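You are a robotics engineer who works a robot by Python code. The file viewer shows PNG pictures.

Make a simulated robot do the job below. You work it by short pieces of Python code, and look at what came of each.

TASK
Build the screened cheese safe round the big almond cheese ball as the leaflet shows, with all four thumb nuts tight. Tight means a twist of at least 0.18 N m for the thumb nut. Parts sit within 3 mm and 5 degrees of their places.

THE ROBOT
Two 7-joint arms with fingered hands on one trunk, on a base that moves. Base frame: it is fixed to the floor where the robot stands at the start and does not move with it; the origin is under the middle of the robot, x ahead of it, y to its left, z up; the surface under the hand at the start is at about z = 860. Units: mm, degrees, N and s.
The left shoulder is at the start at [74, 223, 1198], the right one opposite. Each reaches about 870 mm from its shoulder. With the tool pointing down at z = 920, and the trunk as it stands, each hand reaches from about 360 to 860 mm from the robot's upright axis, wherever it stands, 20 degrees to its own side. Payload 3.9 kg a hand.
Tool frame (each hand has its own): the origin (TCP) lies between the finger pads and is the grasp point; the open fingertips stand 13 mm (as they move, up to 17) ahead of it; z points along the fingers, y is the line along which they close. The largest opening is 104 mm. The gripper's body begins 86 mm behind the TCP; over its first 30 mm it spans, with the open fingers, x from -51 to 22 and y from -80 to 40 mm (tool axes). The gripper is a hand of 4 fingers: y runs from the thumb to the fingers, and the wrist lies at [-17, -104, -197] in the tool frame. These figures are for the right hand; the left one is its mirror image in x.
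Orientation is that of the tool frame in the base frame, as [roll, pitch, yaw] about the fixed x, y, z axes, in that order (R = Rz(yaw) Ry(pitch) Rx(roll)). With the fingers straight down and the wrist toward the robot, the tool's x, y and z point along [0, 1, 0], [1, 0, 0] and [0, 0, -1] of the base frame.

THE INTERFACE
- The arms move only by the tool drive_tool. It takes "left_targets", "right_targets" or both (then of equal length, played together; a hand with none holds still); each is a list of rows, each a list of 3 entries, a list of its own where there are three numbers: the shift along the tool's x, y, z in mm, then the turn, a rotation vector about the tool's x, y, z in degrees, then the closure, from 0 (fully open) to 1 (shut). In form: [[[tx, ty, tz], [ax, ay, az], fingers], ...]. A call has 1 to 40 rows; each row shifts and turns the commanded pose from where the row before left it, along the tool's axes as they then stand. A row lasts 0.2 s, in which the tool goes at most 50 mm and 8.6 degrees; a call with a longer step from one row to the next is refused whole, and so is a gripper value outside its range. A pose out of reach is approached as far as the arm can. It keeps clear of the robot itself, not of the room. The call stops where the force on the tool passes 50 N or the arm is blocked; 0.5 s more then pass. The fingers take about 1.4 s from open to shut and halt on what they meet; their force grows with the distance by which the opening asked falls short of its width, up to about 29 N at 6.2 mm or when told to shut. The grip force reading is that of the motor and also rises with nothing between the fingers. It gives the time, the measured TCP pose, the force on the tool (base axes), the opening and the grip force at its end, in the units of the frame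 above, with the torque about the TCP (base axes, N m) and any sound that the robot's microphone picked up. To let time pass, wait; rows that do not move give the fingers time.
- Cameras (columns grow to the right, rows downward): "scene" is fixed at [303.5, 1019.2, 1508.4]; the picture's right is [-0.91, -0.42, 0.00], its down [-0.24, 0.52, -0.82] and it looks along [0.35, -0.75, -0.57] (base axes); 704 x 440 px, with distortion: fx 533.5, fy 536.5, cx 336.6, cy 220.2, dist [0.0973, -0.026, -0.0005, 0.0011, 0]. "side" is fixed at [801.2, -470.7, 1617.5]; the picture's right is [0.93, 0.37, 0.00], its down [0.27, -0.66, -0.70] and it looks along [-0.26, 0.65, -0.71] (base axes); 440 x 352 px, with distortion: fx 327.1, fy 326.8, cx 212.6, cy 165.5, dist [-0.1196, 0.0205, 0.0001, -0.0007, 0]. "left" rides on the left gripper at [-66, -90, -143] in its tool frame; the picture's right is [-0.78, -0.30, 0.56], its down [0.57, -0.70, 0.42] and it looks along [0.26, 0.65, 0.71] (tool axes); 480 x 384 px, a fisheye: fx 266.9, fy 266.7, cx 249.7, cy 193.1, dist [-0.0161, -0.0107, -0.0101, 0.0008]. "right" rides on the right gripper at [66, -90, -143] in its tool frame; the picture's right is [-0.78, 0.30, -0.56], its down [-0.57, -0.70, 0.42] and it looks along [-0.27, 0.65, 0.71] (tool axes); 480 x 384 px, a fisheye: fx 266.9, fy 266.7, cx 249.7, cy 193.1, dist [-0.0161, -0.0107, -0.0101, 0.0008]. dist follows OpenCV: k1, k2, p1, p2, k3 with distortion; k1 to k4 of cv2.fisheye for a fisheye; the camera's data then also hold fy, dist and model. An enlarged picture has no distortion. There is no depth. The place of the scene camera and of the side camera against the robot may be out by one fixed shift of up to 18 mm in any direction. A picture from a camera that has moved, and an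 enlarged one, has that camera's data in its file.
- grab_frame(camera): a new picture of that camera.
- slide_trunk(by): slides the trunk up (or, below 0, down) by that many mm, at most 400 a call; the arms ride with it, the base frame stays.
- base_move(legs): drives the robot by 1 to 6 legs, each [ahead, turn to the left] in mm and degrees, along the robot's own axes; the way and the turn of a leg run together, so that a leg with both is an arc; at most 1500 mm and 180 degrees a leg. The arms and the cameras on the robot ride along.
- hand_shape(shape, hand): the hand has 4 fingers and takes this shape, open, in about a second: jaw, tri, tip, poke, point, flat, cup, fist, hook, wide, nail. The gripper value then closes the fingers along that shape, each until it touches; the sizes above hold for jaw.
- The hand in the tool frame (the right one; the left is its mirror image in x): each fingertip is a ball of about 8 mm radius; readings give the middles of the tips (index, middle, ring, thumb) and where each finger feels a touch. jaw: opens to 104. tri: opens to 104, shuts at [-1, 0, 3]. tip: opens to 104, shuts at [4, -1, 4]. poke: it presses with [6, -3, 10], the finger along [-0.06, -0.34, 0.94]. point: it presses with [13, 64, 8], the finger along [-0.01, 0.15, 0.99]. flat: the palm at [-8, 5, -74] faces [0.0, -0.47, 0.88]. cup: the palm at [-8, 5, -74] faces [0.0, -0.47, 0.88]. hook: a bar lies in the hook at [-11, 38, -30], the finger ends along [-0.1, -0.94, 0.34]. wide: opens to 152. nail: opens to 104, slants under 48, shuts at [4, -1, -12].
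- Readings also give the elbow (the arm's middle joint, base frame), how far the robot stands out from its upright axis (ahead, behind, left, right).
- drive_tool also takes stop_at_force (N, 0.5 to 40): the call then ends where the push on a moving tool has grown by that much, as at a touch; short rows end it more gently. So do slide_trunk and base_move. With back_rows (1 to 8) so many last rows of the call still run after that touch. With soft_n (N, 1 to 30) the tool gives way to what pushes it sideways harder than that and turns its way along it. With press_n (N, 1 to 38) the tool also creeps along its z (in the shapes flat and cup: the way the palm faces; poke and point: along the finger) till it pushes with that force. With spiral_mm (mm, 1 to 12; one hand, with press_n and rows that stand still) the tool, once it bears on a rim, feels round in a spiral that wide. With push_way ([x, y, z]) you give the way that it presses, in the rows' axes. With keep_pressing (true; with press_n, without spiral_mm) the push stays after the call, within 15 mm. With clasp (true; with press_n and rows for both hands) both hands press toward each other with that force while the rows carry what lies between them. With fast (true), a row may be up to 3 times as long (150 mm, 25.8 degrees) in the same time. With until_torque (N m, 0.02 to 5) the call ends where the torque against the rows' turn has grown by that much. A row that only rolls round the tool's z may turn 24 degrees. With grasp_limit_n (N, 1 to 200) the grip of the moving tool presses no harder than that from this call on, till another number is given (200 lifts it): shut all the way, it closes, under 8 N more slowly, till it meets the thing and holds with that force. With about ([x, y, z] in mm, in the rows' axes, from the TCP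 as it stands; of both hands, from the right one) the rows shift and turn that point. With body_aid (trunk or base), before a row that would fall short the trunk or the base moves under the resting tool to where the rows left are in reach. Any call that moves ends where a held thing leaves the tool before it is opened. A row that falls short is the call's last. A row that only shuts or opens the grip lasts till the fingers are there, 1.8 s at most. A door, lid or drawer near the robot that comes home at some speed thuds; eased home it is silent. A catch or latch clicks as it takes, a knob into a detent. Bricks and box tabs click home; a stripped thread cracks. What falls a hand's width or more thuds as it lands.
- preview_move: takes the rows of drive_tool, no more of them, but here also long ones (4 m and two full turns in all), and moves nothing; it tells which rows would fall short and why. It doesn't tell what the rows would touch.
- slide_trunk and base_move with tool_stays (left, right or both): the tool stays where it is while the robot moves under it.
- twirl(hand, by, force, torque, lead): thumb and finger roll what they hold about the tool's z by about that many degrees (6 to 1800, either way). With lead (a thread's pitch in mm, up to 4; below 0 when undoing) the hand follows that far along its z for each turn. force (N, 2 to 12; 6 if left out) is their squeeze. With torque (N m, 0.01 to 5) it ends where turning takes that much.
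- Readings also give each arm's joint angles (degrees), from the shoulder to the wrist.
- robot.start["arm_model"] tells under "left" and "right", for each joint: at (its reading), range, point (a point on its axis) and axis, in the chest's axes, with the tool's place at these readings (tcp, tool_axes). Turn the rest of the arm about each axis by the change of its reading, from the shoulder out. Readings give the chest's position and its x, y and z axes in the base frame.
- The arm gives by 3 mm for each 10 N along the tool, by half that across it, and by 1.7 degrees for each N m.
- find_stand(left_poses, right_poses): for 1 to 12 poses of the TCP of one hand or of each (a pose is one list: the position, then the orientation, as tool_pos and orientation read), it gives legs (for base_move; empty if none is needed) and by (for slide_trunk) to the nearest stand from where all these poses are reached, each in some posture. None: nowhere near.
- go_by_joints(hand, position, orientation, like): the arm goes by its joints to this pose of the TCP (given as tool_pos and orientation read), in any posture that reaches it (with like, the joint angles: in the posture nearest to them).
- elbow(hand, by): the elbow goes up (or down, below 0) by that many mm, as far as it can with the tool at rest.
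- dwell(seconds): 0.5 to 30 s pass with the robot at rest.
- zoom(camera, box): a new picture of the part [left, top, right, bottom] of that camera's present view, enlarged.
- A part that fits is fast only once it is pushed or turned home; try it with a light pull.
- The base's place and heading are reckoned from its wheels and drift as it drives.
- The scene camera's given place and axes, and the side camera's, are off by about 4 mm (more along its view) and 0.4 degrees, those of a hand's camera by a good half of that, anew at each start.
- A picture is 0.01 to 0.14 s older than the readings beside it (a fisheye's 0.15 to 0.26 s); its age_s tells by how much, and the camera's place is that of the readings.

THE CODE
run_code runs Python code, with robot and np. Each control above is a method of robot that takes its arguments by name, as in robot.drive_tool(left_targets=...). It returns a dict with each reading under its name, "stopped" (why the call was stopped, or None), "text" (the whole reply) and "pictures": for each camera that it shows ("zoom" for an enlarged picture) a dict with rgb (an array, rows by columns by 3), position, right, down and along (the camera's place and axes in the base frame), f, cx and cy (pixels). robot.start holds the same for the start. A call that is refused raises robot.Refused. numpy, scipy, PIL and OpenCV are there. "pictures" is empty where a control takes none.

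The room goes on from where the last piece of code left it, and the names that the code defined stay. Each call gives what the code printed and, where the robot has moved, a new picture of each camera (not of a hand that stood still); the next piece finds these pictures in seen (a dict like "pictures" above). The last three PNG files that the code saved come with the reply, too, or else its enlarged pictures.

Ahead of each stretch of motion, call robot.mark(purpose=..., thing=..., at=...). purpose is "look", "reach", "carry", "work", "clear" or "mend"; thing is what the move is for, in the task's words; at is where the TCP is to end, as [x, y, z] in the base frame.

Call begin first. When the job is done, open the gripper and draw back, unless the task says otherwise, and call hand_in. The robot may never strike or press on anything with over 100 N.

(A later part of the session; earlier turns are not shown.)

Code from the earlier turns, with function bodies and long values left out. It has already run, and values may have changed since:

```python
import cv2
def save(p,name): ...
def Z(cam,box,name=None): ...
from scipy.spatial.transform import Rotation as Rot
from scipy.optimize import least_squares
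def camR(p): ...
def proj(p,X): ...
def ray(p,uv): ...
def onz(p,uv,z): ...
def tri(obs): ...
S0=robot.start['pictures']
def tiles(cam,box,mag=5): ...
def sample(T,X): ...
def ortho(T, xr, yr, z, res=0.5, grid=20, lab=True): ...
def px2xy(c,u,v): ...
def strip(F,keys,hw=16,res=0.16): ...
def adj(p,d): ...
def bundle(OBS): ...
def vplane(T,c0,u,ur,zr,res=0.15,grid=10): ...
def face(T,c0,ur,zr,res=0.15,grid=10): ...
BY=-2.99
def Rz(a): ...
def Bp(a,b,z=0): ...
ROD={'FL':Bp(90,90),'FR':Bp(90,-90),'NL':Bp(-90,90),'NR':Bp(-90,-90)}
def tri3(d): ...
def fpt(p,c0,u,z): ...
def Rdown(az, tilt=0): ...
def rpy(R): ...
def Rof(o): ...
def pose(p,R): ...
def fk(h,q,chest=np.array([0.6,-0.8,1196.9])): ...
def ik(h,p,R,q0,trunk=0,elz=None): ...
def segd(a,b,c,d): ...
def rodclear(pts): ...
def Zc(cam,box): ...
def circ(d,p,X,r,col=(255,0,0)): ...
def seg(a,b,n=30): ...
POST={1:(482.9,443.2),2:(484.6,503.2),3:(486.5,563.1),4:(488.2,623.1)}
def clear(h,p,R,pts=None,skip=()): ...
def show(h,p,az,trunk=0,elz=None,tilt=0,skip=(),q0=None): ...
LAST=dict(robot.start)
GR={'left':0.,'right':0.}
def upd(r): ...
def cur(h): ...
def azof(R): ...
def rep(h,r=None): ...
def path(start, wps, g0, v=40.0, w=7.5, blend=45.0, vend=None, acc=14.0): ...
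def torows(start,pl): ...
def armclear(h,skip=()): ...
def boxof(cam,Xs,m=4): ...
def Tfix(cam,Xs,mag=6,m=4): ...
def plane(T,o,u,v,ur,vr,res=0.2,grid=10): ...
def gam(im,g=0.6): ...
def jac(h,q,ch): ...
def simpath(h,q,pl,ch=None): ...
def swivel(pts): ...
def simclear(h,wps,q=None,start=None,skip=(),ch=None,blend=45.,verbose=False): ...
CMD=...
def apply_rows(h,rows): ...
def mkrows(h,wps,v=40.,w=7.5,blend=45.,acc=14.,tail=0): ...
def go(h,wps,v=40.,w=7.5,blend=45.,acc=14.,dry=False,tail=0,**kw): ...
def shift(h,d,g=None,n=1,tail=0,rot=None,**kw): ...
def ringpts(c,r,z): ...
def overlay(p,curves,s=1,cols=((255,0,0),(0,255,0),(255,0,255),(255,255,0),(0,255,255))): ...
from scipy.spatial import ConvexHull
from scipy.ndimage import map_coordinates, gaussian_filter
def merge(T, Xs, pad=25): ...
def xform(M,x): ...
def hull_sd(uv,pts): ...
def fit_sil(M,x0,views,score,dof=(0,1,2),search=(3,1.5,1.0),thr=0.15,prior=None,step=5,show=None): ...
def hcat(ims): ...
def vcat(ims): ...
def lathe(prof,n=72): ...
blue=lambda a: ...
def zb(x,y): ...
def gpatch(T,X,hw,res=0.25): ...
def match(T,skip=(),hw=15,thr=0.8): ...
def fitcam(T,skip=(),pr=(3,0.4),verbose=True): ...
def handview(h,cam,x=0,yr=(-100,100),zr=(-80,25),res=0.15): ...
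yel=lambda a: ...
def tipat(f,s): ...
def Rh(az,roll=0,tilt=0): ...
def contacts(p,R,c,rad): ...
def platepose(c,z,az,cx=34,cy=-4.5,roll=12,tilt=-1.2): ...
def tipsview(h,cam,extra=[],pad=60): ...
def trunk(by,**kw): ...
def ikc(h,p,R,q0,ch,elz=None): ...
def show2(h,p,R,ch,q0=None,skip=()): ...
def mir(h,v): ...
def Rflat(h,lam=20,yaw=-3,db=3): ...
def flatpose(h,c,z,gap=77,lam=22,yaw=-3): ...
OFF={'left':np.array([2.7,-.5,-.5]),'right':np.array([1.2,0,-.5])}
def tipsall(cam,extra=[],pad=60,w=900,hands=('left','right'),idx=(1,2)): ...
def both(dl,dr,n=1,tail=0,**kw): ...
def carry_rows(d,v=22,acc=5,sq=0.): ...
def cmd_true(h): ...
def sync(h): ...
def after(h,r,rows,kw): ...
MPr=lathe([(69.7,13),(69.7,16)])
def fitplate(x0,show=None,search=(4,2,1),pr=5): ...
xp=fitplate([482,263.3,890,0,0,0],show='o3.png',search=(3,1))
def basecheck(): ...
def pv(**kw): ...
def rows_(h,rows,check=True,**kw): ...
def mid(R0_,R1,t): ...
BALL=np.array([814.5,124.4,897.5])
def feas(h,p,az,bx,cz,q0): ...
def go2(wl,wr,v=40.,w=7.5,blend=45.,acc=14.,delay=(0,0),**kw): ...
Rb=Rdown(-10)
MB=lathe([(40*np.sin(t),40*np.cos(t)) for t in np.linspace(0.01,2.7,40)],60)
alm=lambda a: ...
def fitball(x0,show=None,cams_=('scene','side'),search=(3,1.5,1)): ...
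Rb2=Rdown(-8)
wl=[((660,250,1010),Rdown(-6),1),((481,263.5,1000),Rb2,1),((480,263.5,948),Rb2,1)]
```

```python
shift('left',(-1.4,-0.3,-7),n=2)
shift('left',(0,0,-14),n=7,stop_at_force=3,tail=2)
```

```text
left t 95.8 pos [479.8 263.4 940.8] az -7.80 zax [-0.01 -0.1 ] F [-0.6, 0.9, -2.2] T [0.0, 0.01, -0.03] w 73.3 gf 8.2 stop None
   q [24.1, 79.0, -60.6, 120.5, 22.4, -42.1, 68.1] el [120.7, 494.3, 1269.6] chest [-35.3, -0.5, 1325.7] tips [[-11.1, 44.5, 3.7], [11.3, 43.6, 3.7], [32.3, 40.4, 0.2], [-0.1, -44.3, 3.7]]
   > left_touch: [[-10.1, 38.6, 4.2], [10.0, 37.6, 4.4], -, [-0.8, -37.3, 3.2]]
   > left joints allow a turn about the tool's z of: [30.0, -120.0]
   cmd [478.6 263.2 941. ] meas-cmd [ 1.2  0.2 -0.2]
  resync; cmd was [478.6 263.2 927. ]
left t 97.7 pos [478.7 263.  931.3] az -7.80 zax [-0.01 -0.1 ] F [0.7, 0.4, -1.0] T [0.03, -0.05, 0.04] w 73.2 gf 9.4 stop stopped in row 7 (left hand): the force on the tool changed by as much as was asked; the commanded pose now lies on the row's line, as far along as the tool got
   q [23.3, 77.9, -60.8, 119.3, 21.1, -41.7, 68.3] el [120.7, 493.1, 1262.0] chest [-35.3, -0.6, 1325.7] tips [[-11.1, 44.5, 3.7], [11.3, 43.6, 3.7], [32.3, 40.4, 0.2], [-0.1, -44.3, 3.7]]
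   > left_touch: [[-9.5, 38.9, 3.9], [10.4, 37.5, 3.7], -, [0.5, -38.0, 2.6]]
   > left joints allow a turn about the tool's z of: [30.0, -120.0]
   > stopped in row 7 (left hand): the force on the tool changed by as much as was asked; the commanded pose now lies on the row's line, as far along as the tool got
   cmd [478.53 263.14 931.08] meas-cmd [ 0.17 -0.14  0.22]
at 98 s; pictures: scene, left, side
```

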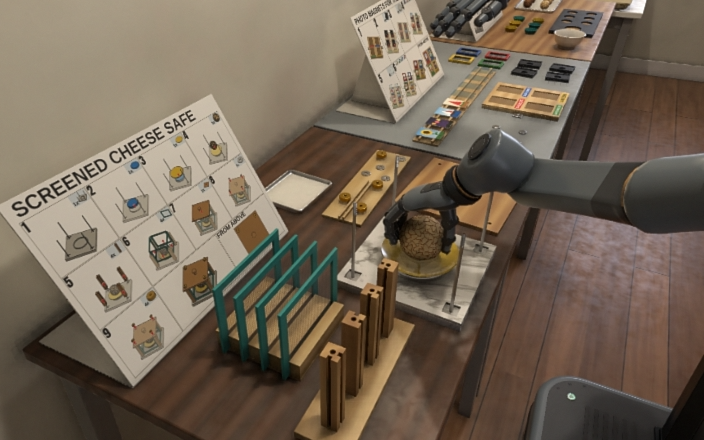

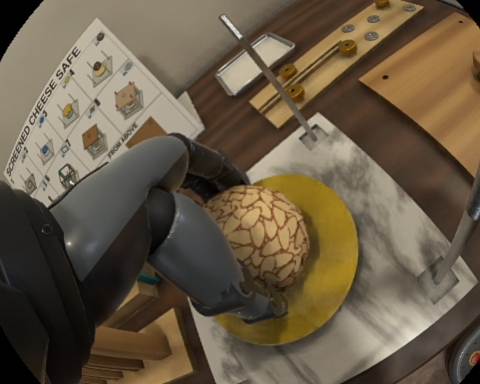

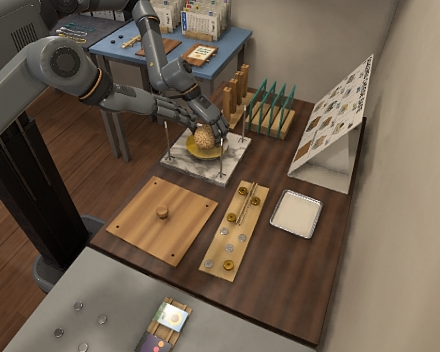

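```python
robot.mark(purpose='clear',thing='big almond cheese ball',at=[480,263,1075])
rows_('left',[[[0,0,0],[0,0,0],0.03]]*2)
p,R=CMD['left']
go('left',[(p+[0,0,135],R,0.03)],v=40)
robot.mark(purpose='reach',thing='corner post',at=[488,623,990])
upd(robot.hand_shape(shape='tri',hand='left')); GR['left']=0
OFF['left']=np.array([3.7,.5,-1.2]); PY=-1.7
wl=[((482,560,1085),Rdown(PY),0.45),(np.r_[POST[4],1030]-OFF['left'],Rdown(PY),0.6)]
simclear('left',wl)
go('left',wl,blend=50)
xb=np.array([482,263.8,931.5,0,0,0])
im=[]
for c in('scene','side'):
    v=merge(Tfix(c,xform(MB,xb),m=8),xform(MB,xb),40); uv=proj(v,xform(MB,xb)); im.append(overlay(v,[xform(MB,xb)[ConvexHull(uv).vertices],xform(MPr,xp)],2))
save(hcat(im),'o3.png')
def postpts(c,yaw,z0=870.,h=136): return np.array([np.r_[c,0]+Rz(yaw)@[a,b,0]+[0,0,z] for a in(-12,12) for b in(-12,12) for z in(z0,z0+h)])
save(hcat([tipsall(c,postpts(POST[4],PY,980,26),hands=('left',),idx=(0,1,2,3)) for c in('side','scene')]),'o2.png')
```

```text
left t 103.1 pos [477.1 263.2 931.6] az -7.80 zax [-0.01 -0.1 ] F [-0.1, 0.5, -0.5] T [-0.01, -0.01, 0.0] w 96.2 gf 0.2 stop None
   q [23.2, 77.9, -60.8, 119.4, 20.9, -41.7, 68.3] el [120.7, 493.1, 1262.0] chest [-35.6, -0.7, 1325.7] tips [[-11.3, 56.2, 3.6], [11.2, 57.7, 3.6], [34.9, 58.7, -0.6], [0.1, -57.4, 2.0]]
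   > left_mean force: [0.16, -0.04, -0.2]
   > right_mean force: [-0.1, 0.01, -0.1]
   > left joints allow a turn about the tool's z of: [30.0, -120.0]
   cmd [478.53 263.14 931.08] meas-cmd [-1.43  0.06  0.52]
left t 105.3 pos [ 477.3  263.4 1066.7] az -7.80 zax [-0.01 -0.1 ] F [0.3, 1.1, 0.1] T [-0.01, 0.0, 0.01] w 96.2 gf 0.1 stop None
   q [32.1, 94.3, -52.1, 134.3, 44.5, -47.6, 62.8] el [110.0, 504.4, 1346.1] chest [-35.7, -0.7, 1325.7] tips [[-11.3, 56.2, 3.6], [11.2, 57.7, 3.6], [34.9, 58.7, -0.6], [0.1, -57.4, 2.0]]
   > left joints allow a turn about the tool's z of: [220.0, -110.0]
   cmd [ 478.53  263.14 1066.08] meas-cmd [-1.23  0.26  0.62]
 clear [(69, 'post4', 'knuck', [484.0, 623.0, 1031.0]), (90, 'post3', 'knuck', [484.0, 623.0, 1031.0]), (105, 'rodFL', 'knuck', [478.0, 321.0, 1070.0])] 
  end q [ 30. 100. -55.  83. 118. -30. -20.] el [  89.  505. 1371.] margins [ 95.  34.  91.  10.  46.  69. 110.]
left t 109.3 pos [ 484.   621.3 1031.6] az -1.60 zax [-0.1 -0.1] F [1.3, -0.7, -0.8] T [-0.01, -0.01, 0.06] w 42.2 gf 0.0 stop None
   q [28.0, 100.5, -53.2, 83.7, 118.1, -30.1, -19.4] el [88.0, 506.9, 1373.3] chest [-35.7, -0.7, 1325.7] tips [[-9.2, 29.0, 4.9], [10.5, 27.9, 2.6], [29.2, -7.1, -54.0], [-0.8, -29.6, 2.4]]
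   > left joints allow a turn about the tool's z of: [50.0, 0.0]
   cmd [ 484.5  622.6 1031.2] meas-cmd [-0.5 -1.3  0.4]
at 109 s; pictures: scene, left, side, o3.png, o2.png
```

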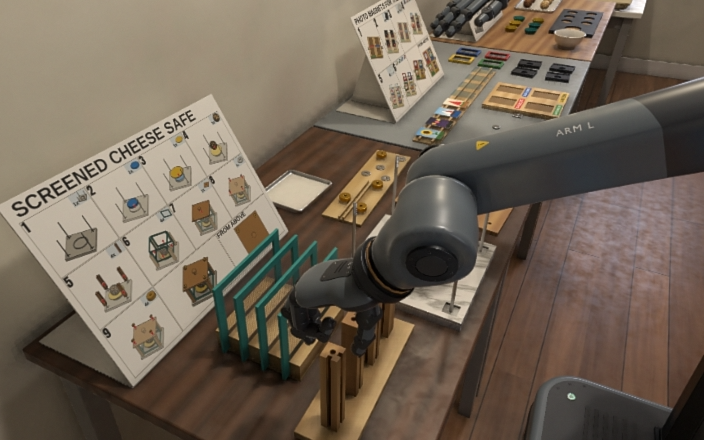

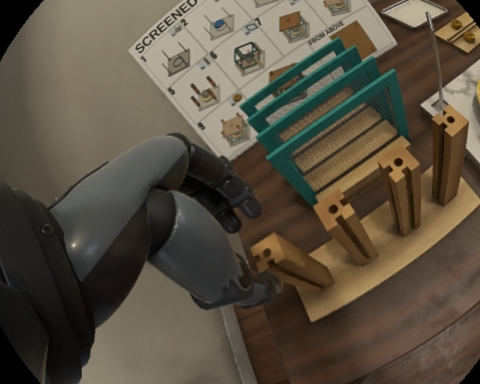

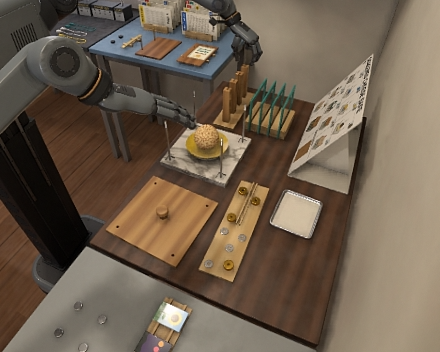

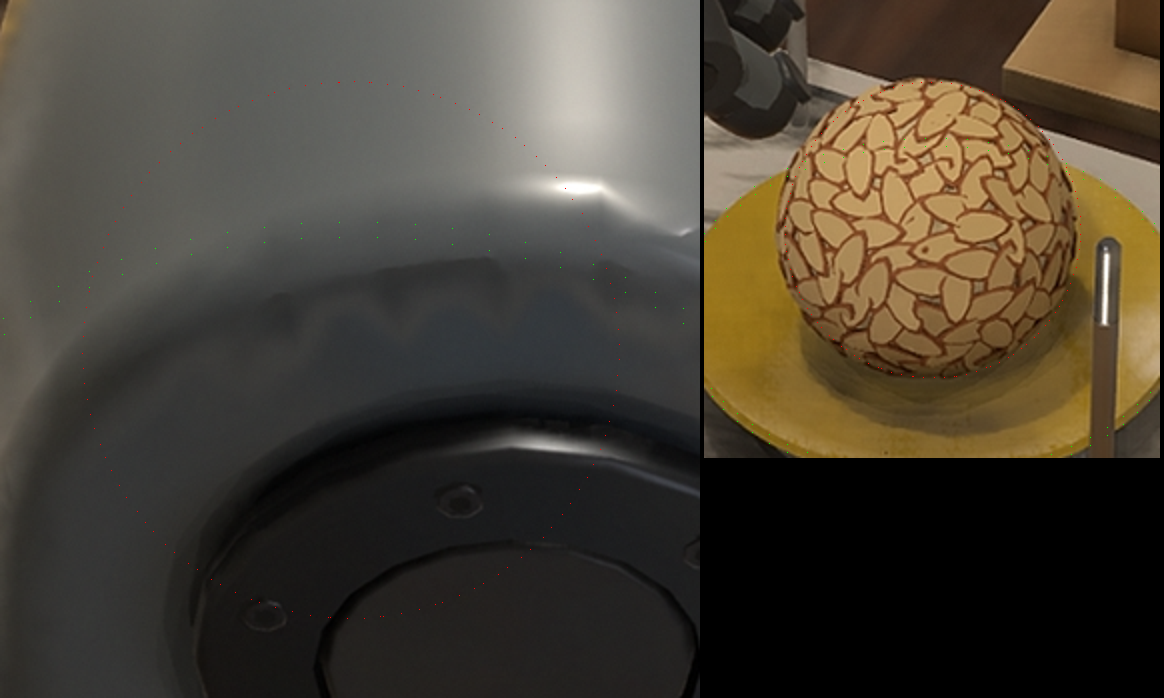

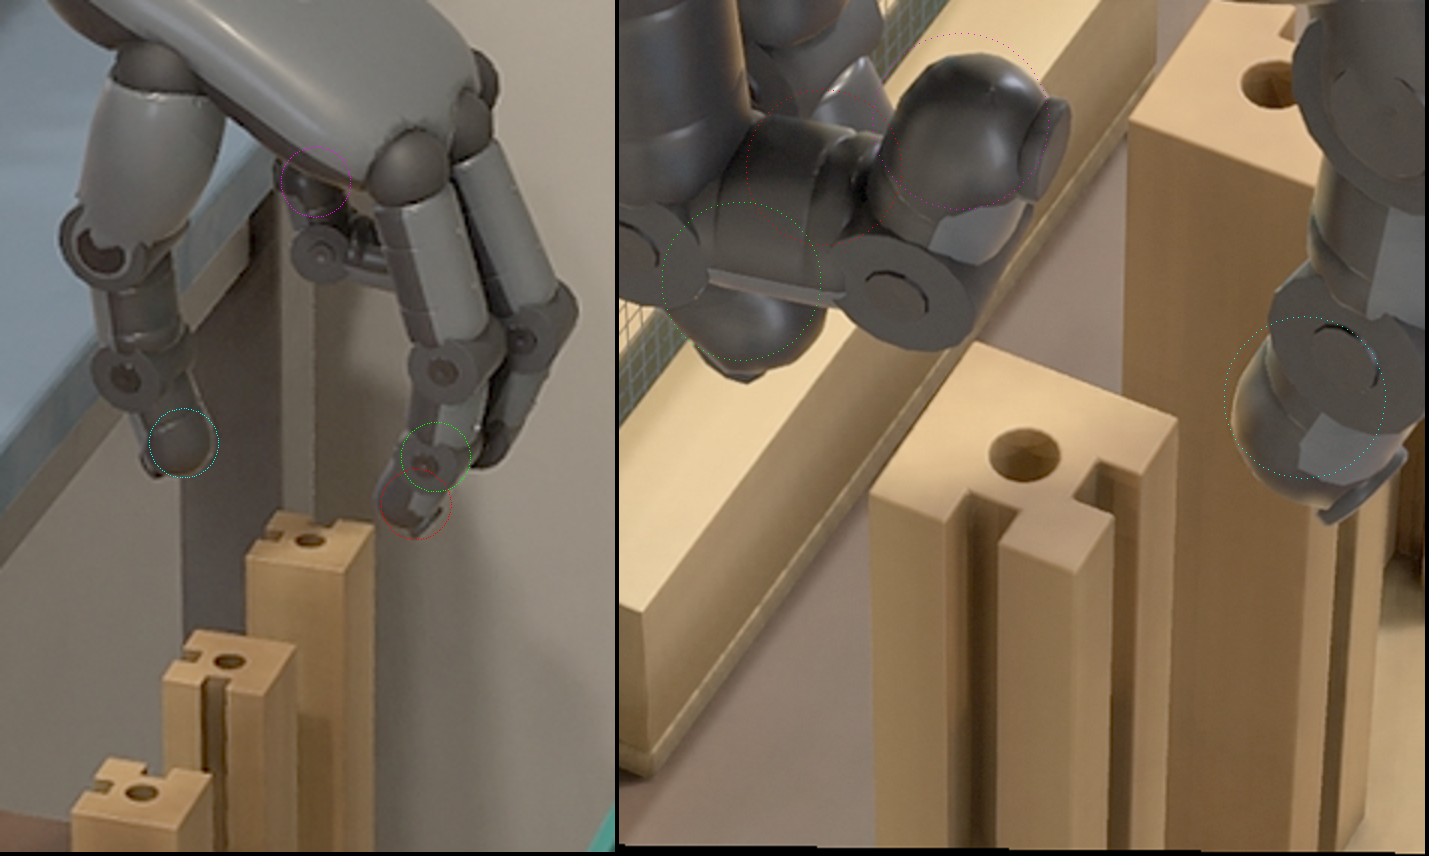

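```python
REFSKIP=set()
def handfit(h,box,skip=(),mag=3,verbose=True):
    T=tiles(h,box,mag); d=fitcam(T,skip=tuple(REFSKIP)+tuple(skip)+('mc',),pr=(5,0.4),verbose=verbose)
    p,R=cur(h); Rd=Rot.from_rotvec(np.radians(d[3:])).as_matrix(); o=np.array(T[0]['position'])
    pw=o+d[:3]+Rd@(p-o); Rw=Rd@R
    print(' TCP by cam',pw,'minus cmd',pw-CMD[h][0],'rot vs cmd',np.degrees(Rot.from_matrix(Rw@CMD[h][1].T).as_rotvec()))
    return [adj(t,d) for t in T],pw,Rw
T,pw,Rw=handfit('left',[220,20,480,330])
save(ortho(T,(455,515),(415,645),1006,res=0.15,grid=10),'o.png')
```

```text
cam fit [-0.07 -0.01  1.06 -0.35  0.13  0.13] n 9 inl 9 med 0.12
 TCP by cam [ 483.44  620.61 1032.06] minus cmd [-1.06 -1.99  0.86] rot vs cmd [-0.45  0.24  0.23]
at 109 s; pictures: o.png
```

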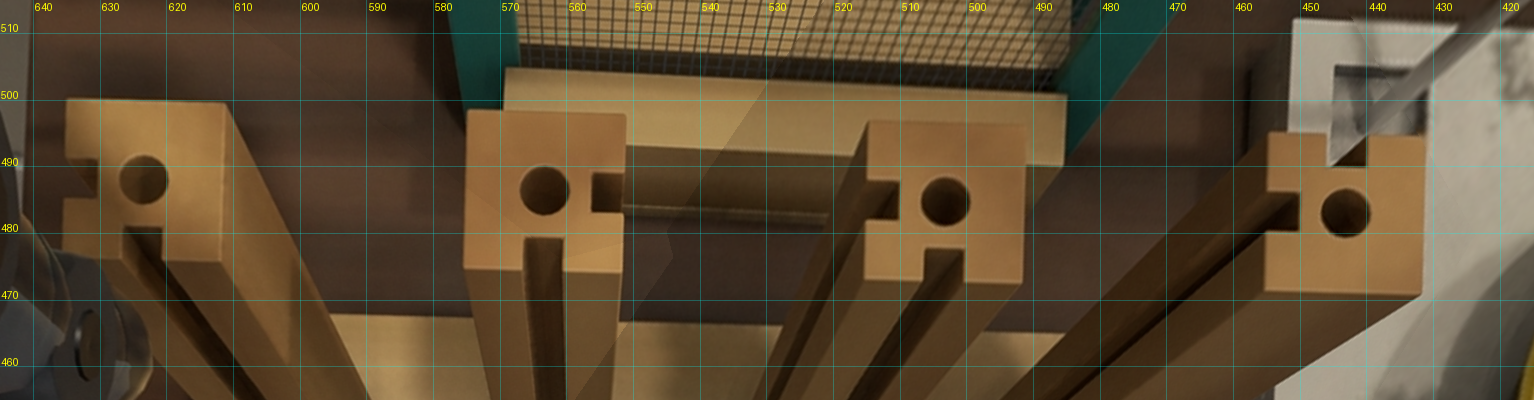

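```python
go('left',[((485.4,622.0,987.5),Rdown(PY),0.66)],v=20,acc=10)
OFF['left']=np.array([3.2,1.5,-1.7])
def tipsall(cam,extra=[],pad=60,w=900,hands=('left',),idx=(0,1,3),use='meas',curves=[]):
    X=np.vstack([(cur(h)[0] if use=='meas' else CMD[h][0])+OFF[h]+np.array(LAST[h+'_fingertips'])[list(idx)]@cur(h)[1].T for h in hands])
    v=merge(Tfix(cam,list(X)+list(extra),m=10),list(X)+list(extra),pad); v['rgb']=gam(v['rgb'])
    s=max(1,int(round(w/max(v['rgb'].shape[:2])))); cs=[]
    for x in X:
        a=x-v['position'];a/=np.linalg.norm(a);u=np.cross(a,[0,0,1.]);u/=np.linalg.norm(u);w_=np.cross(a,u);t=np.linspace(0,2*np.pi,120)
        cs.append(x+7.5*(np.cos(t)[:,None]*u+np.sin(t)[:,None]*w_))
    return overlay(v,cs+curves,s,cols=((255,0,0),(0,255,0),(255,0,255),(0,255,255)))
save(hcat([tipsall(c,postpts(POST[4],PY,970,36)) for c in('side','scene')]),'o2.png')
Z('left',[190,150,330,330],'z1.png')
```

```text
left t 110.6 pos [485.4 621.8 987. ] az -1.60 zax [-0.1 -0.1] F [-0.4, -0.9, 0.8] T [-0.01, -0.01, 0.03] w 36.0 gf 0.0 stop None
   q [29.1, 95.1, -57.4, 79.8, 117.5, -26.7, -21.6] el [99.3, 507.3, 1348.8] chest [-35.0, 1.2, 1328.7] tips [[-9.2, 24.8, 4.3], [10.9, 26.2, 4.0], [29.2, -7.1, -54.0], [0.1, -25.9, 2.0]]
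   > left joints allow a turn about the tool's z of: [50.0, 0.0]
   cmd [485.4 622.  987.5] meas-cmd [ 0.  -0.2 -0.5]
at 111 s; pictures: scene, left, side, o2.png, z1.png
```

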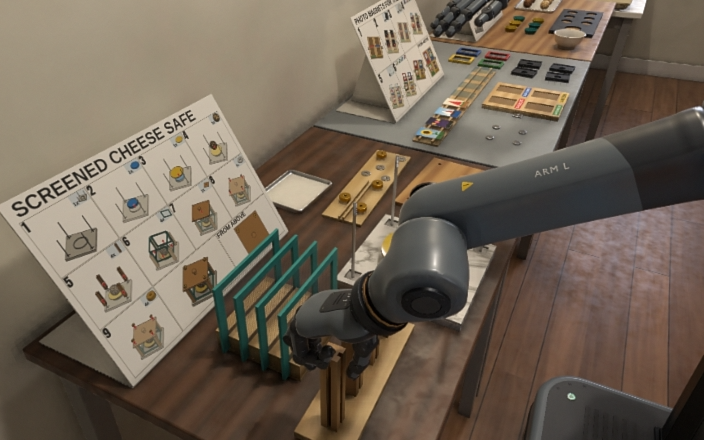

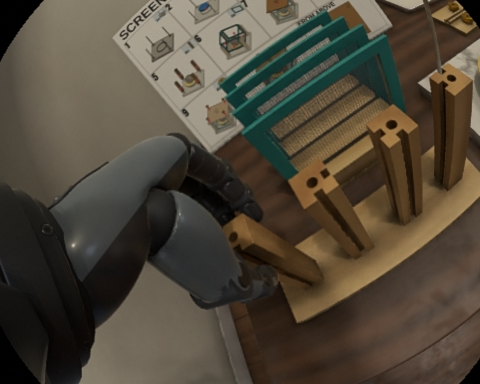

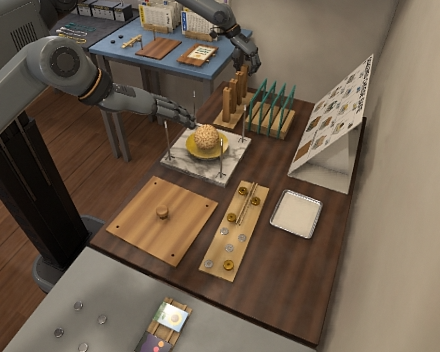

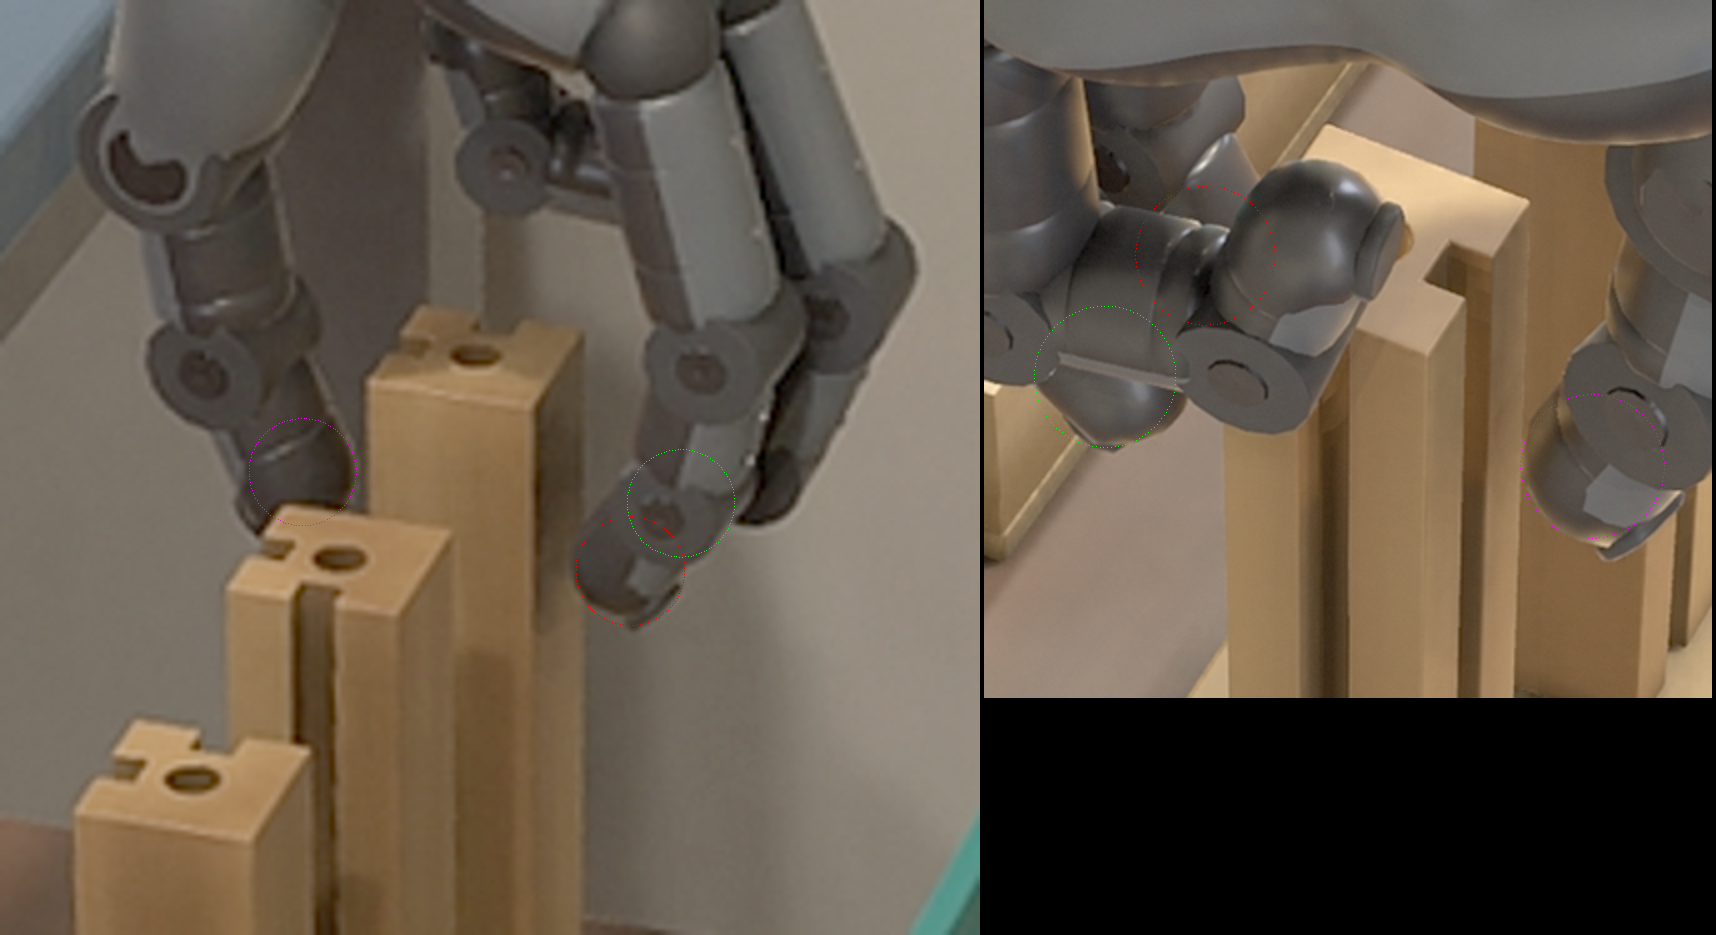

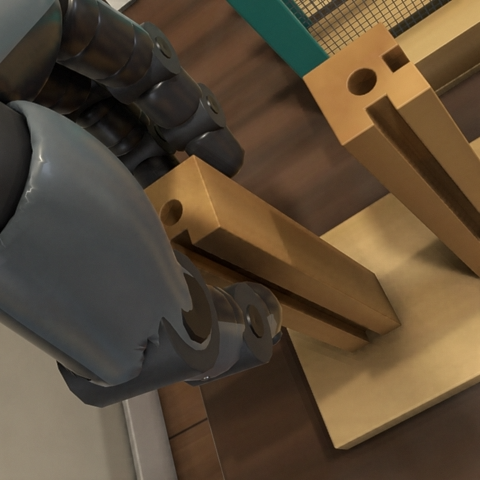

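```python
T0p,pw,Rw=handfit('left',[220,20,480,330],skip=('p4',))
p,R=CMD['left']
rows_('left',[[[-0.7,0,0],[0,0,0],0.70],[[0,0,0],[0,0,0],1.0],[[0,0,0],[0,0,0],1.0]],grasp_limit_n=12)
save(hcat([tipsall(c,postpts(POST[4],PY,870,136),curves=[np.vstack([seg(a,b,60) for a,b in postpts(POST[4],PY).reshape(4,2,3)])]) for c in('side','scene')]),'o2.png')
Z('left',[190,150,330,330],'z1.png')
```

```text
cam fit [ 0.35 -0.29  2.57 -0.2  -0.03  0.02] n 6 inl 5 med 0.12
 TCP by cam [485.8  621.06 989.4 ] minus cmd [ 0.4  -0.94  1.9 ] rot vs cmd [-0.29  0.07  0.12]
left t 112.1 pos [485.4 621.6 985.7] az -1.60 zax [-0.1 -0.1] F [-0.6, 0.2, 0.9] T [-0.04, -0.03, -0.01] w 19.5 gf 8.3 stop None
   q [29.0, 95.3, -57.5, 80.2, 117.4, -26.5, -21.3] el [101.4, 506.7, 1351.9] chest [-34.8, 1.4, 1328.7] tips [[-8.1, 16.0, 3.0], [10.7, 15.4, 2.5], [30.2, -6.4, -55.6], [-0.2, -15.2, 1.9]]
   > left_mean force: [0.27, -0.16, -0.12]
   > left_touch: [[-7.8, 9.5, 3.8], [11.1, 10.6, 3.6], -, [1.5, -10.1, 0.3]]
   > right_mean force: [-0.23, -0.09, 0.05]
   > left joints allow a turn about the tool's z of: [50.0, 0.0]
   cmd [485.38 621.3  987.5 ] meas-cmd [ 0.02  0.3  -1.8 ]
at 112 s; pictures: scene, left, side, o2.png, z1.png
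```

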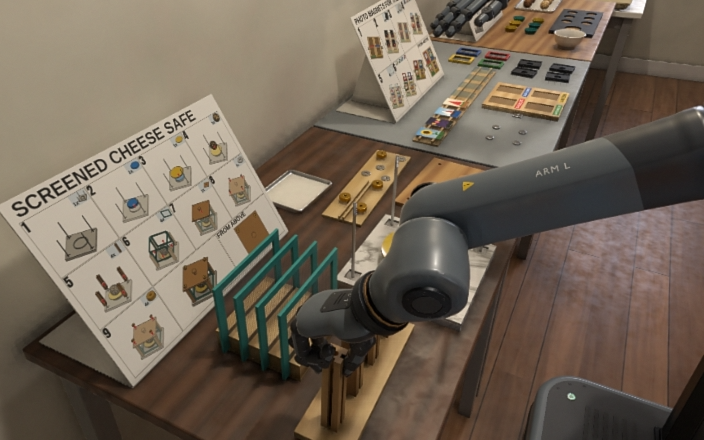

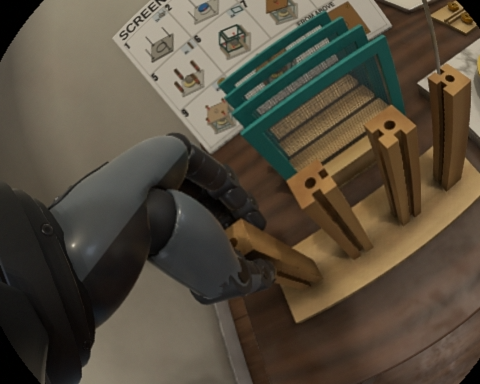

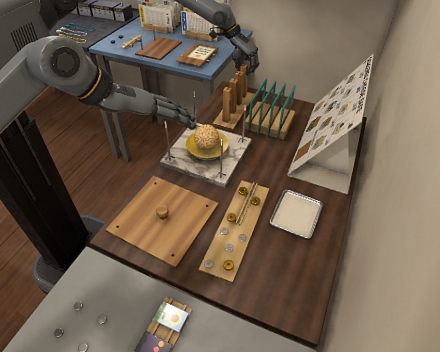

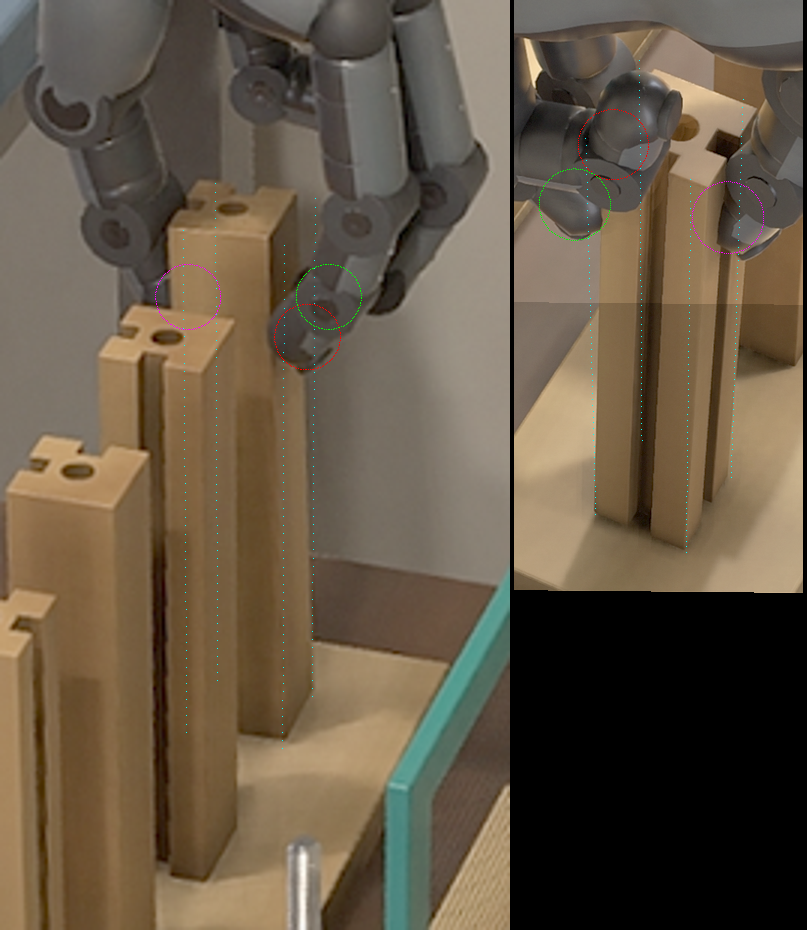

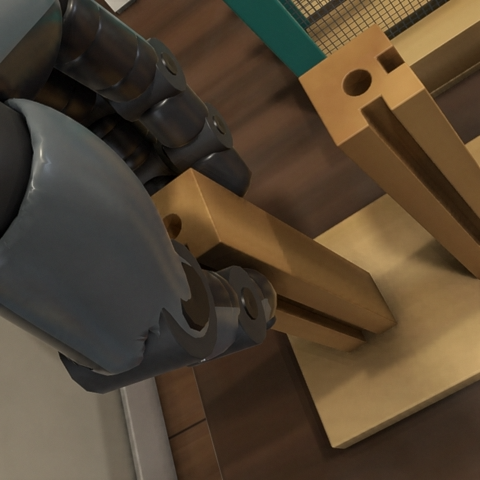

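```python
def boxedges(hx,hy,z0,z1,skip_top=False):
    E=[]; ex,ey_,ez=np.eye(3)
    for a in(-1,1):
        for b in(-1,1): E.append(((a*hx,b*hy,z0),(a*hx,b*hy,z1),[a*ex,b*ey_]))
    for z,s in((z0,-1),(z1,1)):
        if s==1 and skip_top: continue
        for a in(-1,1):
            E.append(((a*hx,-hy,z),(a*hx,hy,z),[a*ex,s*ez])); E.append(((-hx,a*hy,z),(hx,a*hy,z),[a*ey_,s*ez]))
    return E
def postmodel(gr,z1=136,z0=0):
    E=boxedges(12,12,0,136)
    E=[((a[0],a[1],max(a[2],z0)),(b[0],b[1],min(b[2],z1)),n) if a[2]!=b[2] else (a,b,n) for a,b,n in E if a[2]!=b[2] or z0<=a[2]<=z1]
    for g in gr:
        n=np.array([g[0],g[1],0.]); t=np.array([-g[1],g[0],0.])
        for s in(-3,3): E.append((12*n+s*t+[0,0,z0],12*n+s*t+[0,0,z1],[n]))
    return E
def edgepts(E,step=2.):
    P_,T_,N_=[],[],[]
    for a,b,n in E:
        a=np.array(a,float);b=np.array(b,float);L=np.linalg.norm(b-a);k=max(2,int(L/step))
        for s in (np.arange(k)+.5)/k:
            if min(s,1-s)*L<0.9: continue
            P_.append(a+s*(b-a));T_.append((b-a)/L);N_.append([n[0],n[-1]])
    return np.array(P_),np.array(T_),np.array(N_)
def fit_edges(E,R0,t0,views,search=(2.5,1.2,0.7),prior=(5,5,5,3,3,3),thr=0.03,show=None,step=2.,masks=None,verbose=True,free=None):
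    Pm,Tm,Nm=edgepts(E,step) if isinstance(E,list) else E; x=np.zeros(6); piv=Pm.mean(0)
    def pose_(x):
        R=Rot.from_rotvec(np.radians(x[3:6])).as_matrix()@R0; return R,t0+R0@piv+x[:3]-R@piv
    G=[gaussian_filter(np.log(v['rgb'].astype(float)+12),(0.9,0.9,0)) for v in views]
    for sm in search:
        R,t=pose_(x); D_=[]
        for vi,(v,g) in enumerate(zip(views,G)):
            X=Pm@R.T+t; e=v['position']-X; e/=np.linalg.norm(e,axis=1)[:,None]
            vis=(np.einsum('nkj,nj->nk',Nm@R.T,e)>0.05).any(1)
            if masks is not None and masks[vi] is not None: vis&=masks[vi](Pm,X)
            uv=proj(v,X); tt=proj(v,X+Tm@R.T)-uv; ln=np.linalg.norm(tt,axis=1); tt/=ln[:,None]; n=np.c_[tt[:,1],-tt[:,0]]
            mm=np.linalg.norm(X-v['position'],axis=1)/v['f']; H,W=g.shape[:2]
            vis&=(uv[:,0]>8)&(uv[:,0]<W-8)&(uv[:,1]>8)&(uv[:,1]<H-8)&(ln*mm>0.25)
            idx=np.where(vis)[0]; k=sm/mm[idx].mean() if len(idx) else 1; ks=np.arange(-k-1.25,k+1.26,.25); prof=0
            for o in(-2,0,2):
                Q=uv[idx,None]+ks[None,:,None]*n[idx,None]+o*tt[idx,None]
                prof=prof+np.stack([map_coordinates(g[...,c],[Q[...,1],Q[...,0]],order=1,mode='nearest') for c in range(3)],-1)/3
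            gr=np.linalg.norm(prof[:,8:]-prof[:,:-8],axis=-1); kk=ks[4:-4]
            if len(idx)==0: D_.append((idx,np.zeros((0,2)),np.zeros((0,2)),np.zeros(0))); continue
            i=(gr*np.exp(-.5*(kk/(1.3*k))**2)).argmax(1); j=np.arange(len(idx))
            for _ in range(6):
                i=np.where((i<len(kk)-1)&(gr[j,np.minimum(i+1,len(kk)-1)]>gr[j,i]),i+1,np.where((i>0)&(gr[j,np.maximum(i-1,0)]>gr[j,i]),i-1,i))
            ok=(gr[j,i]>thr)&(i>0)&(i<len(kk)-1)
            D_.append((idx[ok],(uv[idx]+kk[i][:,None]*n[idx])[ok],n[idx][ok],mm[idx][ok]))
        def res(z,pr=True):
            R,t=pose_(z); r=[((proj(v,Pm[i]@R.T+t)-q)*n).sum(1)*m for v,(i,q,n,m) in zip(views,D_)]
            return np.concatenate(r+[z/np.array(prior)*0.3]) if pr else r
        x=least_squares(res,x,loss='cauchy',f_scale=0.25 if sm<1.5 else 0.5).x
    R,t=pose_(x); rr=res(x,False)
    if verbose: print('origin',t,'rot',np.degrees(Rot.from_matrix(R).as_euler('ZYX'))[::-1],'inl',[(int((np.abs(r)<.3).sum()),len(r)) for r in rr])
    if show:
        ims=[]
        for v,(i,q,n,m),r in zip(views,D_,rr):
            s=max(1,int(round(800/max(v['rgb'].shape[:2])))); im=cv2.resize(gam(v['rgb'],.7),None,fx=s,fy=s,interpolation=cv2.INTER_CUBIC)
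            for u,e in zip((proj(v,Pm[i]@R.T+t)+.5)*s-.5,r): cv2.circle(im,tuple(np.round(u*16).astype(int)),16,(0,255,0) if abs(e)<.3 else (255,0,0),-1,cv2.LINE_AA,4)
            ims.append(im)
        save(hcat(ims),show)
    return R,t
GRV={1:[(1,0),(0,1)],2:[(0,1),(-1,0)],3:[(0,-1),(-1,0)],4:[(0,1),(-1,0)]}
def corners(R,t,hx=12,hy=12,z0=0,z1=136): return np.array([t+R@[a,b,z] for a in(-hx,hx) for b in(-hy,hy) for z in(z0,z1)])
def Ry(a): return Rot.from_euler('y',a,degrees=True).as_matrix()
def Rx(a): return Rot.from_euler('x',a,degrees=True).as_matrix()
Rp_=Ry(-1.5)@Rz(PY); tp=np.r_[POST[4],871.]
Vf=[merge(Tfix(c,corners(Rp_,tp),m=6),corners(Rp_,tp),30) for c in('scene','side')]
Th,pw,Rw=handfit('left',[220,20,480,330],skip=('p4',))
Vh=merge([adj(t,np.r_[Th[0]['position']-t['position'],np.degrees(Rot.from_matrix(camR(Th[0]).T@camR(t)).as_rotvec())]) for t in tiles('left',[215,205,335,300],4)],corners(Rp_,tp),30)
Rp_,tp=fit_edges(postmodel(GRV[4]),Rp_,tp,Vf+[Vh],show='o.png')
```

```text
cam fit [ 0.68 -1.3   2.64 -0.22  0.1  -0.06] n 4 inl 4 med 0.04
 TCP by cam [485.89 619.65 987.93] minus cmd [ 0.51 -1.65  0.43] rot vs cmd [-0.31  0.2   0.04]
origin [488.56 624.24 870.46] rot [ 0.04 -1.92 -0.37] inl [(448, 503), (114, 199), (284, 347)]
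at 112 s; pictures: o.png
```

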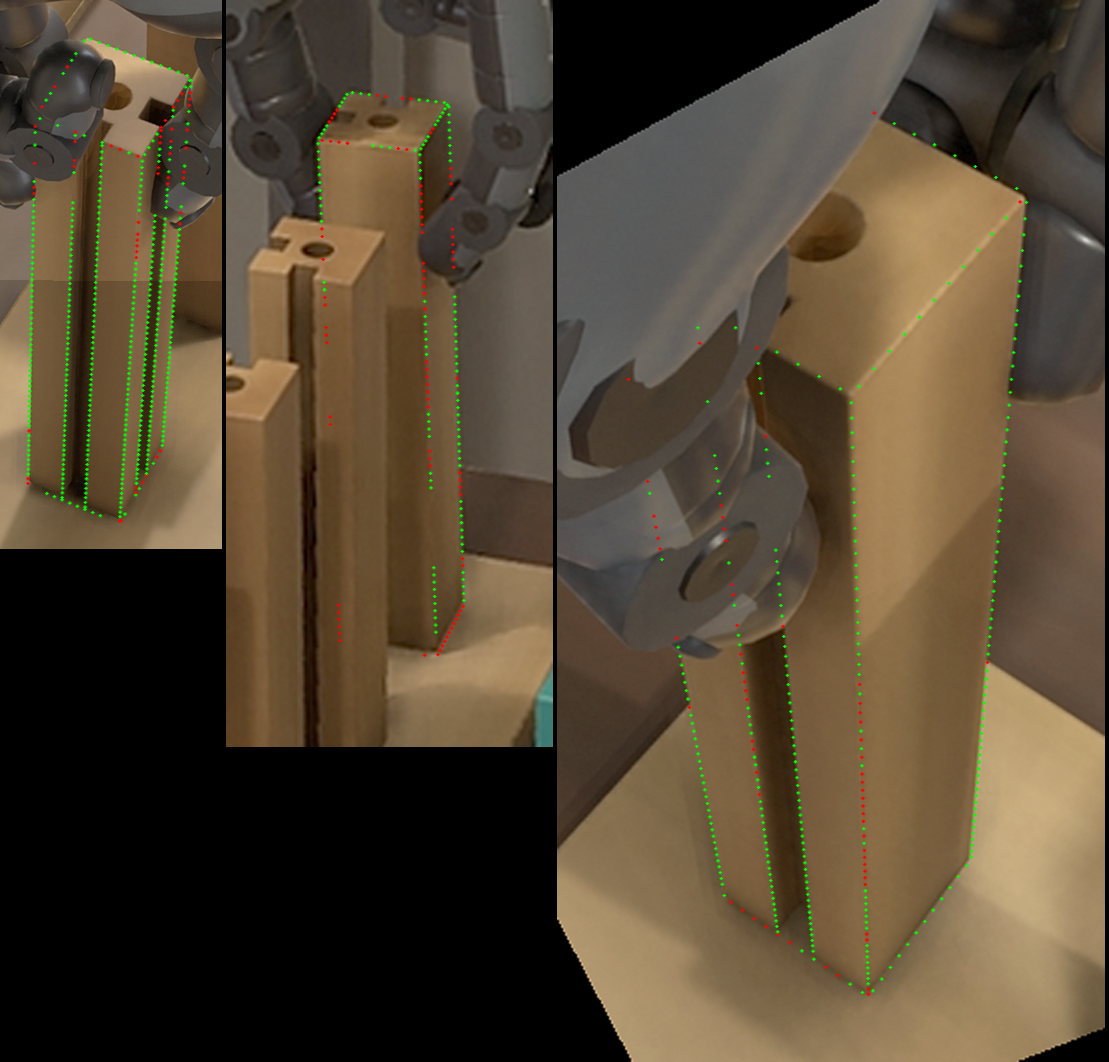

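```python
INH={}
def setinh(h,R,t): p,Rc=CMD[h]; INH[h]=(Rc.T@R,Rc.T@(t-p))
def objpose(h): p,Rc=CMD[h]; Ri,ti=INH[h]; return Rc@Ri,p+Rc@ti
def handfor(h,R,t): Ri,ti=INH[h]; Rc=R@Ri.T; return np.array(t,float)-Rc@ti,Rc
setinh('left',Rp_,tp)
robot.mark(purpose='carry',thing='corner post',at=[567,168,990])
p,R=CMD['left']; pt,Rt=handfor('left',Rz(BY),ROD['FR']+[0,0,1041])
wl=[(p+[0,0,185],R,1),(pt+[0,0,15],Rt,1),(pt,Rt,1)]
simclear('left',wl,blend=35)
go('left',wl,v=38,acc=10,blend=35)
def rodedges():
    return None
def measpost(k,h='left',show='o.png',usehand=True,search=(4,2,1,0.7),z0=0):
    R,t=objpose(h); cs=corners(R,t)
    V=[merge(Tfix(c,np.vstack([cs,t-[0,0,25]]),m=6),np.vstack([cs,t-[0,0,25]]),30) for c in('scene','side')]
    R,t=fit_edges(postmodel(GRV[k],z0=z0),R,t,V,show=show,search=search); return R,t,V
Rp_,tp,V=measpost(4)
print('bottom minus rod',tp-ROD['FR'])
```

```text
clear [(34, 'post4', 'knuck', [485.0, 622.0, 995.0]), (61, 'post3', 'knuck', [485.0, 622.0, 995.0]), (86, 'scr1', 'knuck', [485.0, 622.0, 995.0])] 
  end q [ 57.  67. -53. 118.  55. -75.  60.] el [ 235.  445. 1307.] margins [ 96.  34.  90.  22.  43.  40. 112.]
left t 116.9 pos [ 567.2  165.1 1158.7] az -4.31 zax [-1.91 -0.06] F [0.5, -0.6, -0.7] T [-0.01, 0.01, 0.05] w 18.1 gf 11.7 stop None
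   q [56.4, 66.5, -52.0, 118.0, 54.7, -75.1, 59.4] el [235.2, 442.1, 1307.8] chest [-34.1, 0.5, 1330.4] tips [[-7.8, 14.6, 2.5], [11.9, 14.9, 3.0], [29.8, -3.6, -63.7], [-0.2, -15.2, 1.9]]
   > left_touch: [[-8.2, 9.4, 3.5], [11.2, 9.2, 2.6], -, [1.3, -11.0, 0.8]]
   > left joints allow a turn about the tool's z of: [200.0, -150.0]
   cmd [ 568.09  165.41 1158.08] meas-cmd [-0.89 -0.31  0.62]
origin [ 564.52  171.3  1041.65] rot [ 1.43  0.84 -3.28] inl [(462, 497), (162, 223)]
bottom minus rod [  -2.97    2.97 1041.65]
at 117 s; pictures: scene, left, side, o.png
```

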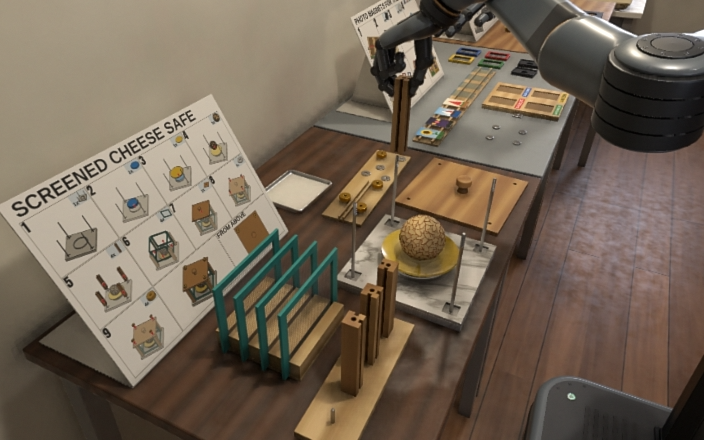

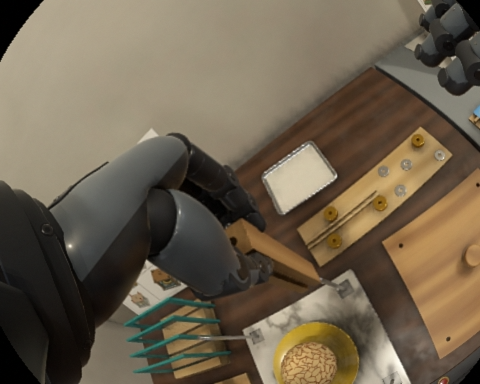

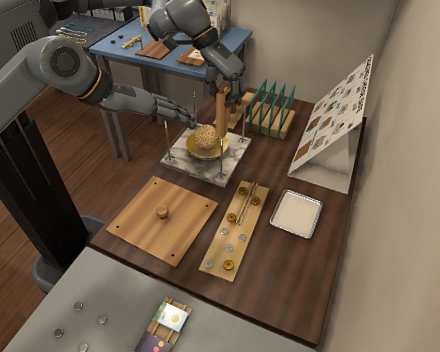

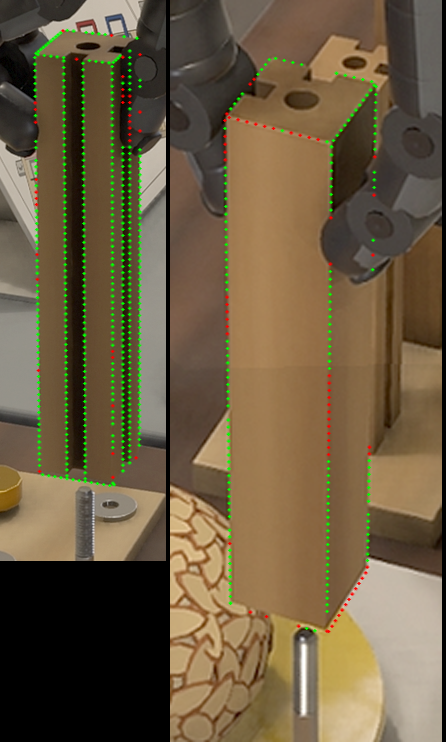

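```python
def handview3(h,Xs,box=None,skip=(),mag=5):
    box=box or ([200,60,480,384] if h=='left' else [0,0,280,384])
    T=tiles(h,box,3); d=fitcam(T,skip=tuple(REFSKIP)+tuple(skip)+('mc',),pr=(5,0.4))
    raw=dict(S0[h]); raw.update({k:T[0][k] for k in('position','right','down','along')}); raw=adj(raw,d)
    uv=proj(raw,np.array(Xs)); b=[uv[:,0].min()-5,uv[:,1].min()-5,uv[:,0].max()+5,uv[:,1].max()+5]
    return merge([adj(t,d) for t in tiles(h,b,mag)],Xs,30),[adj(t,d) for t in T]
def rodline(k,z0=1000,z1=1031): 
    return [seg(ROD[k]+[0,0,z0],ROD[k]+[0,0,z1],40),ringpts(ROD[k],2,1031),ringpts(ROD[k],3,1007.5)]
REFSKIP|={'p4'}
Xs=np.vstack([corners(Rp_,tp),ROD['FR']+[0,0,990]])
Vh,Th=handview3('left',Xs)
R2,t2=fit_edges(postmodel(GRV[4]),Rp_,tp,V+[Vh],show='o.png',search=(1.5,1,.7))
R3,t3=fit_edges(postmodel(GRV[4]),Rp_,tp,[V[0],Vh],search=(1.5,1,.7))
X2=[ROD['FR']+[0,0,1000],t2+[14,14,10],t2-[14,14,0],t2+[14,-14,10],t2+[-14,14,10]]
save(hcat([overlay(merge(v,X2,10),rodline('FR')+[corners(R2,t2)],s) for v,s in zip(V+[Vh],(5,7,4))]),'o2.png')
```

```text
cam fit [ 0.77 -3.09  2.77 -0.15 -0.01  0.04] n 27 inl 24 med 0.21
origin [ 564.65  170.98 1041.55] rot [ 1.48  0.84 -3.31] inl [(463, 503), (161, 212), (244, 325)]
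origin [ 564.66  171.05 1041.47] rot [ 1.56  0.84 -3.28] inl [(466, 499), (243, 325)]
at 117 s; pictures: o.png
```

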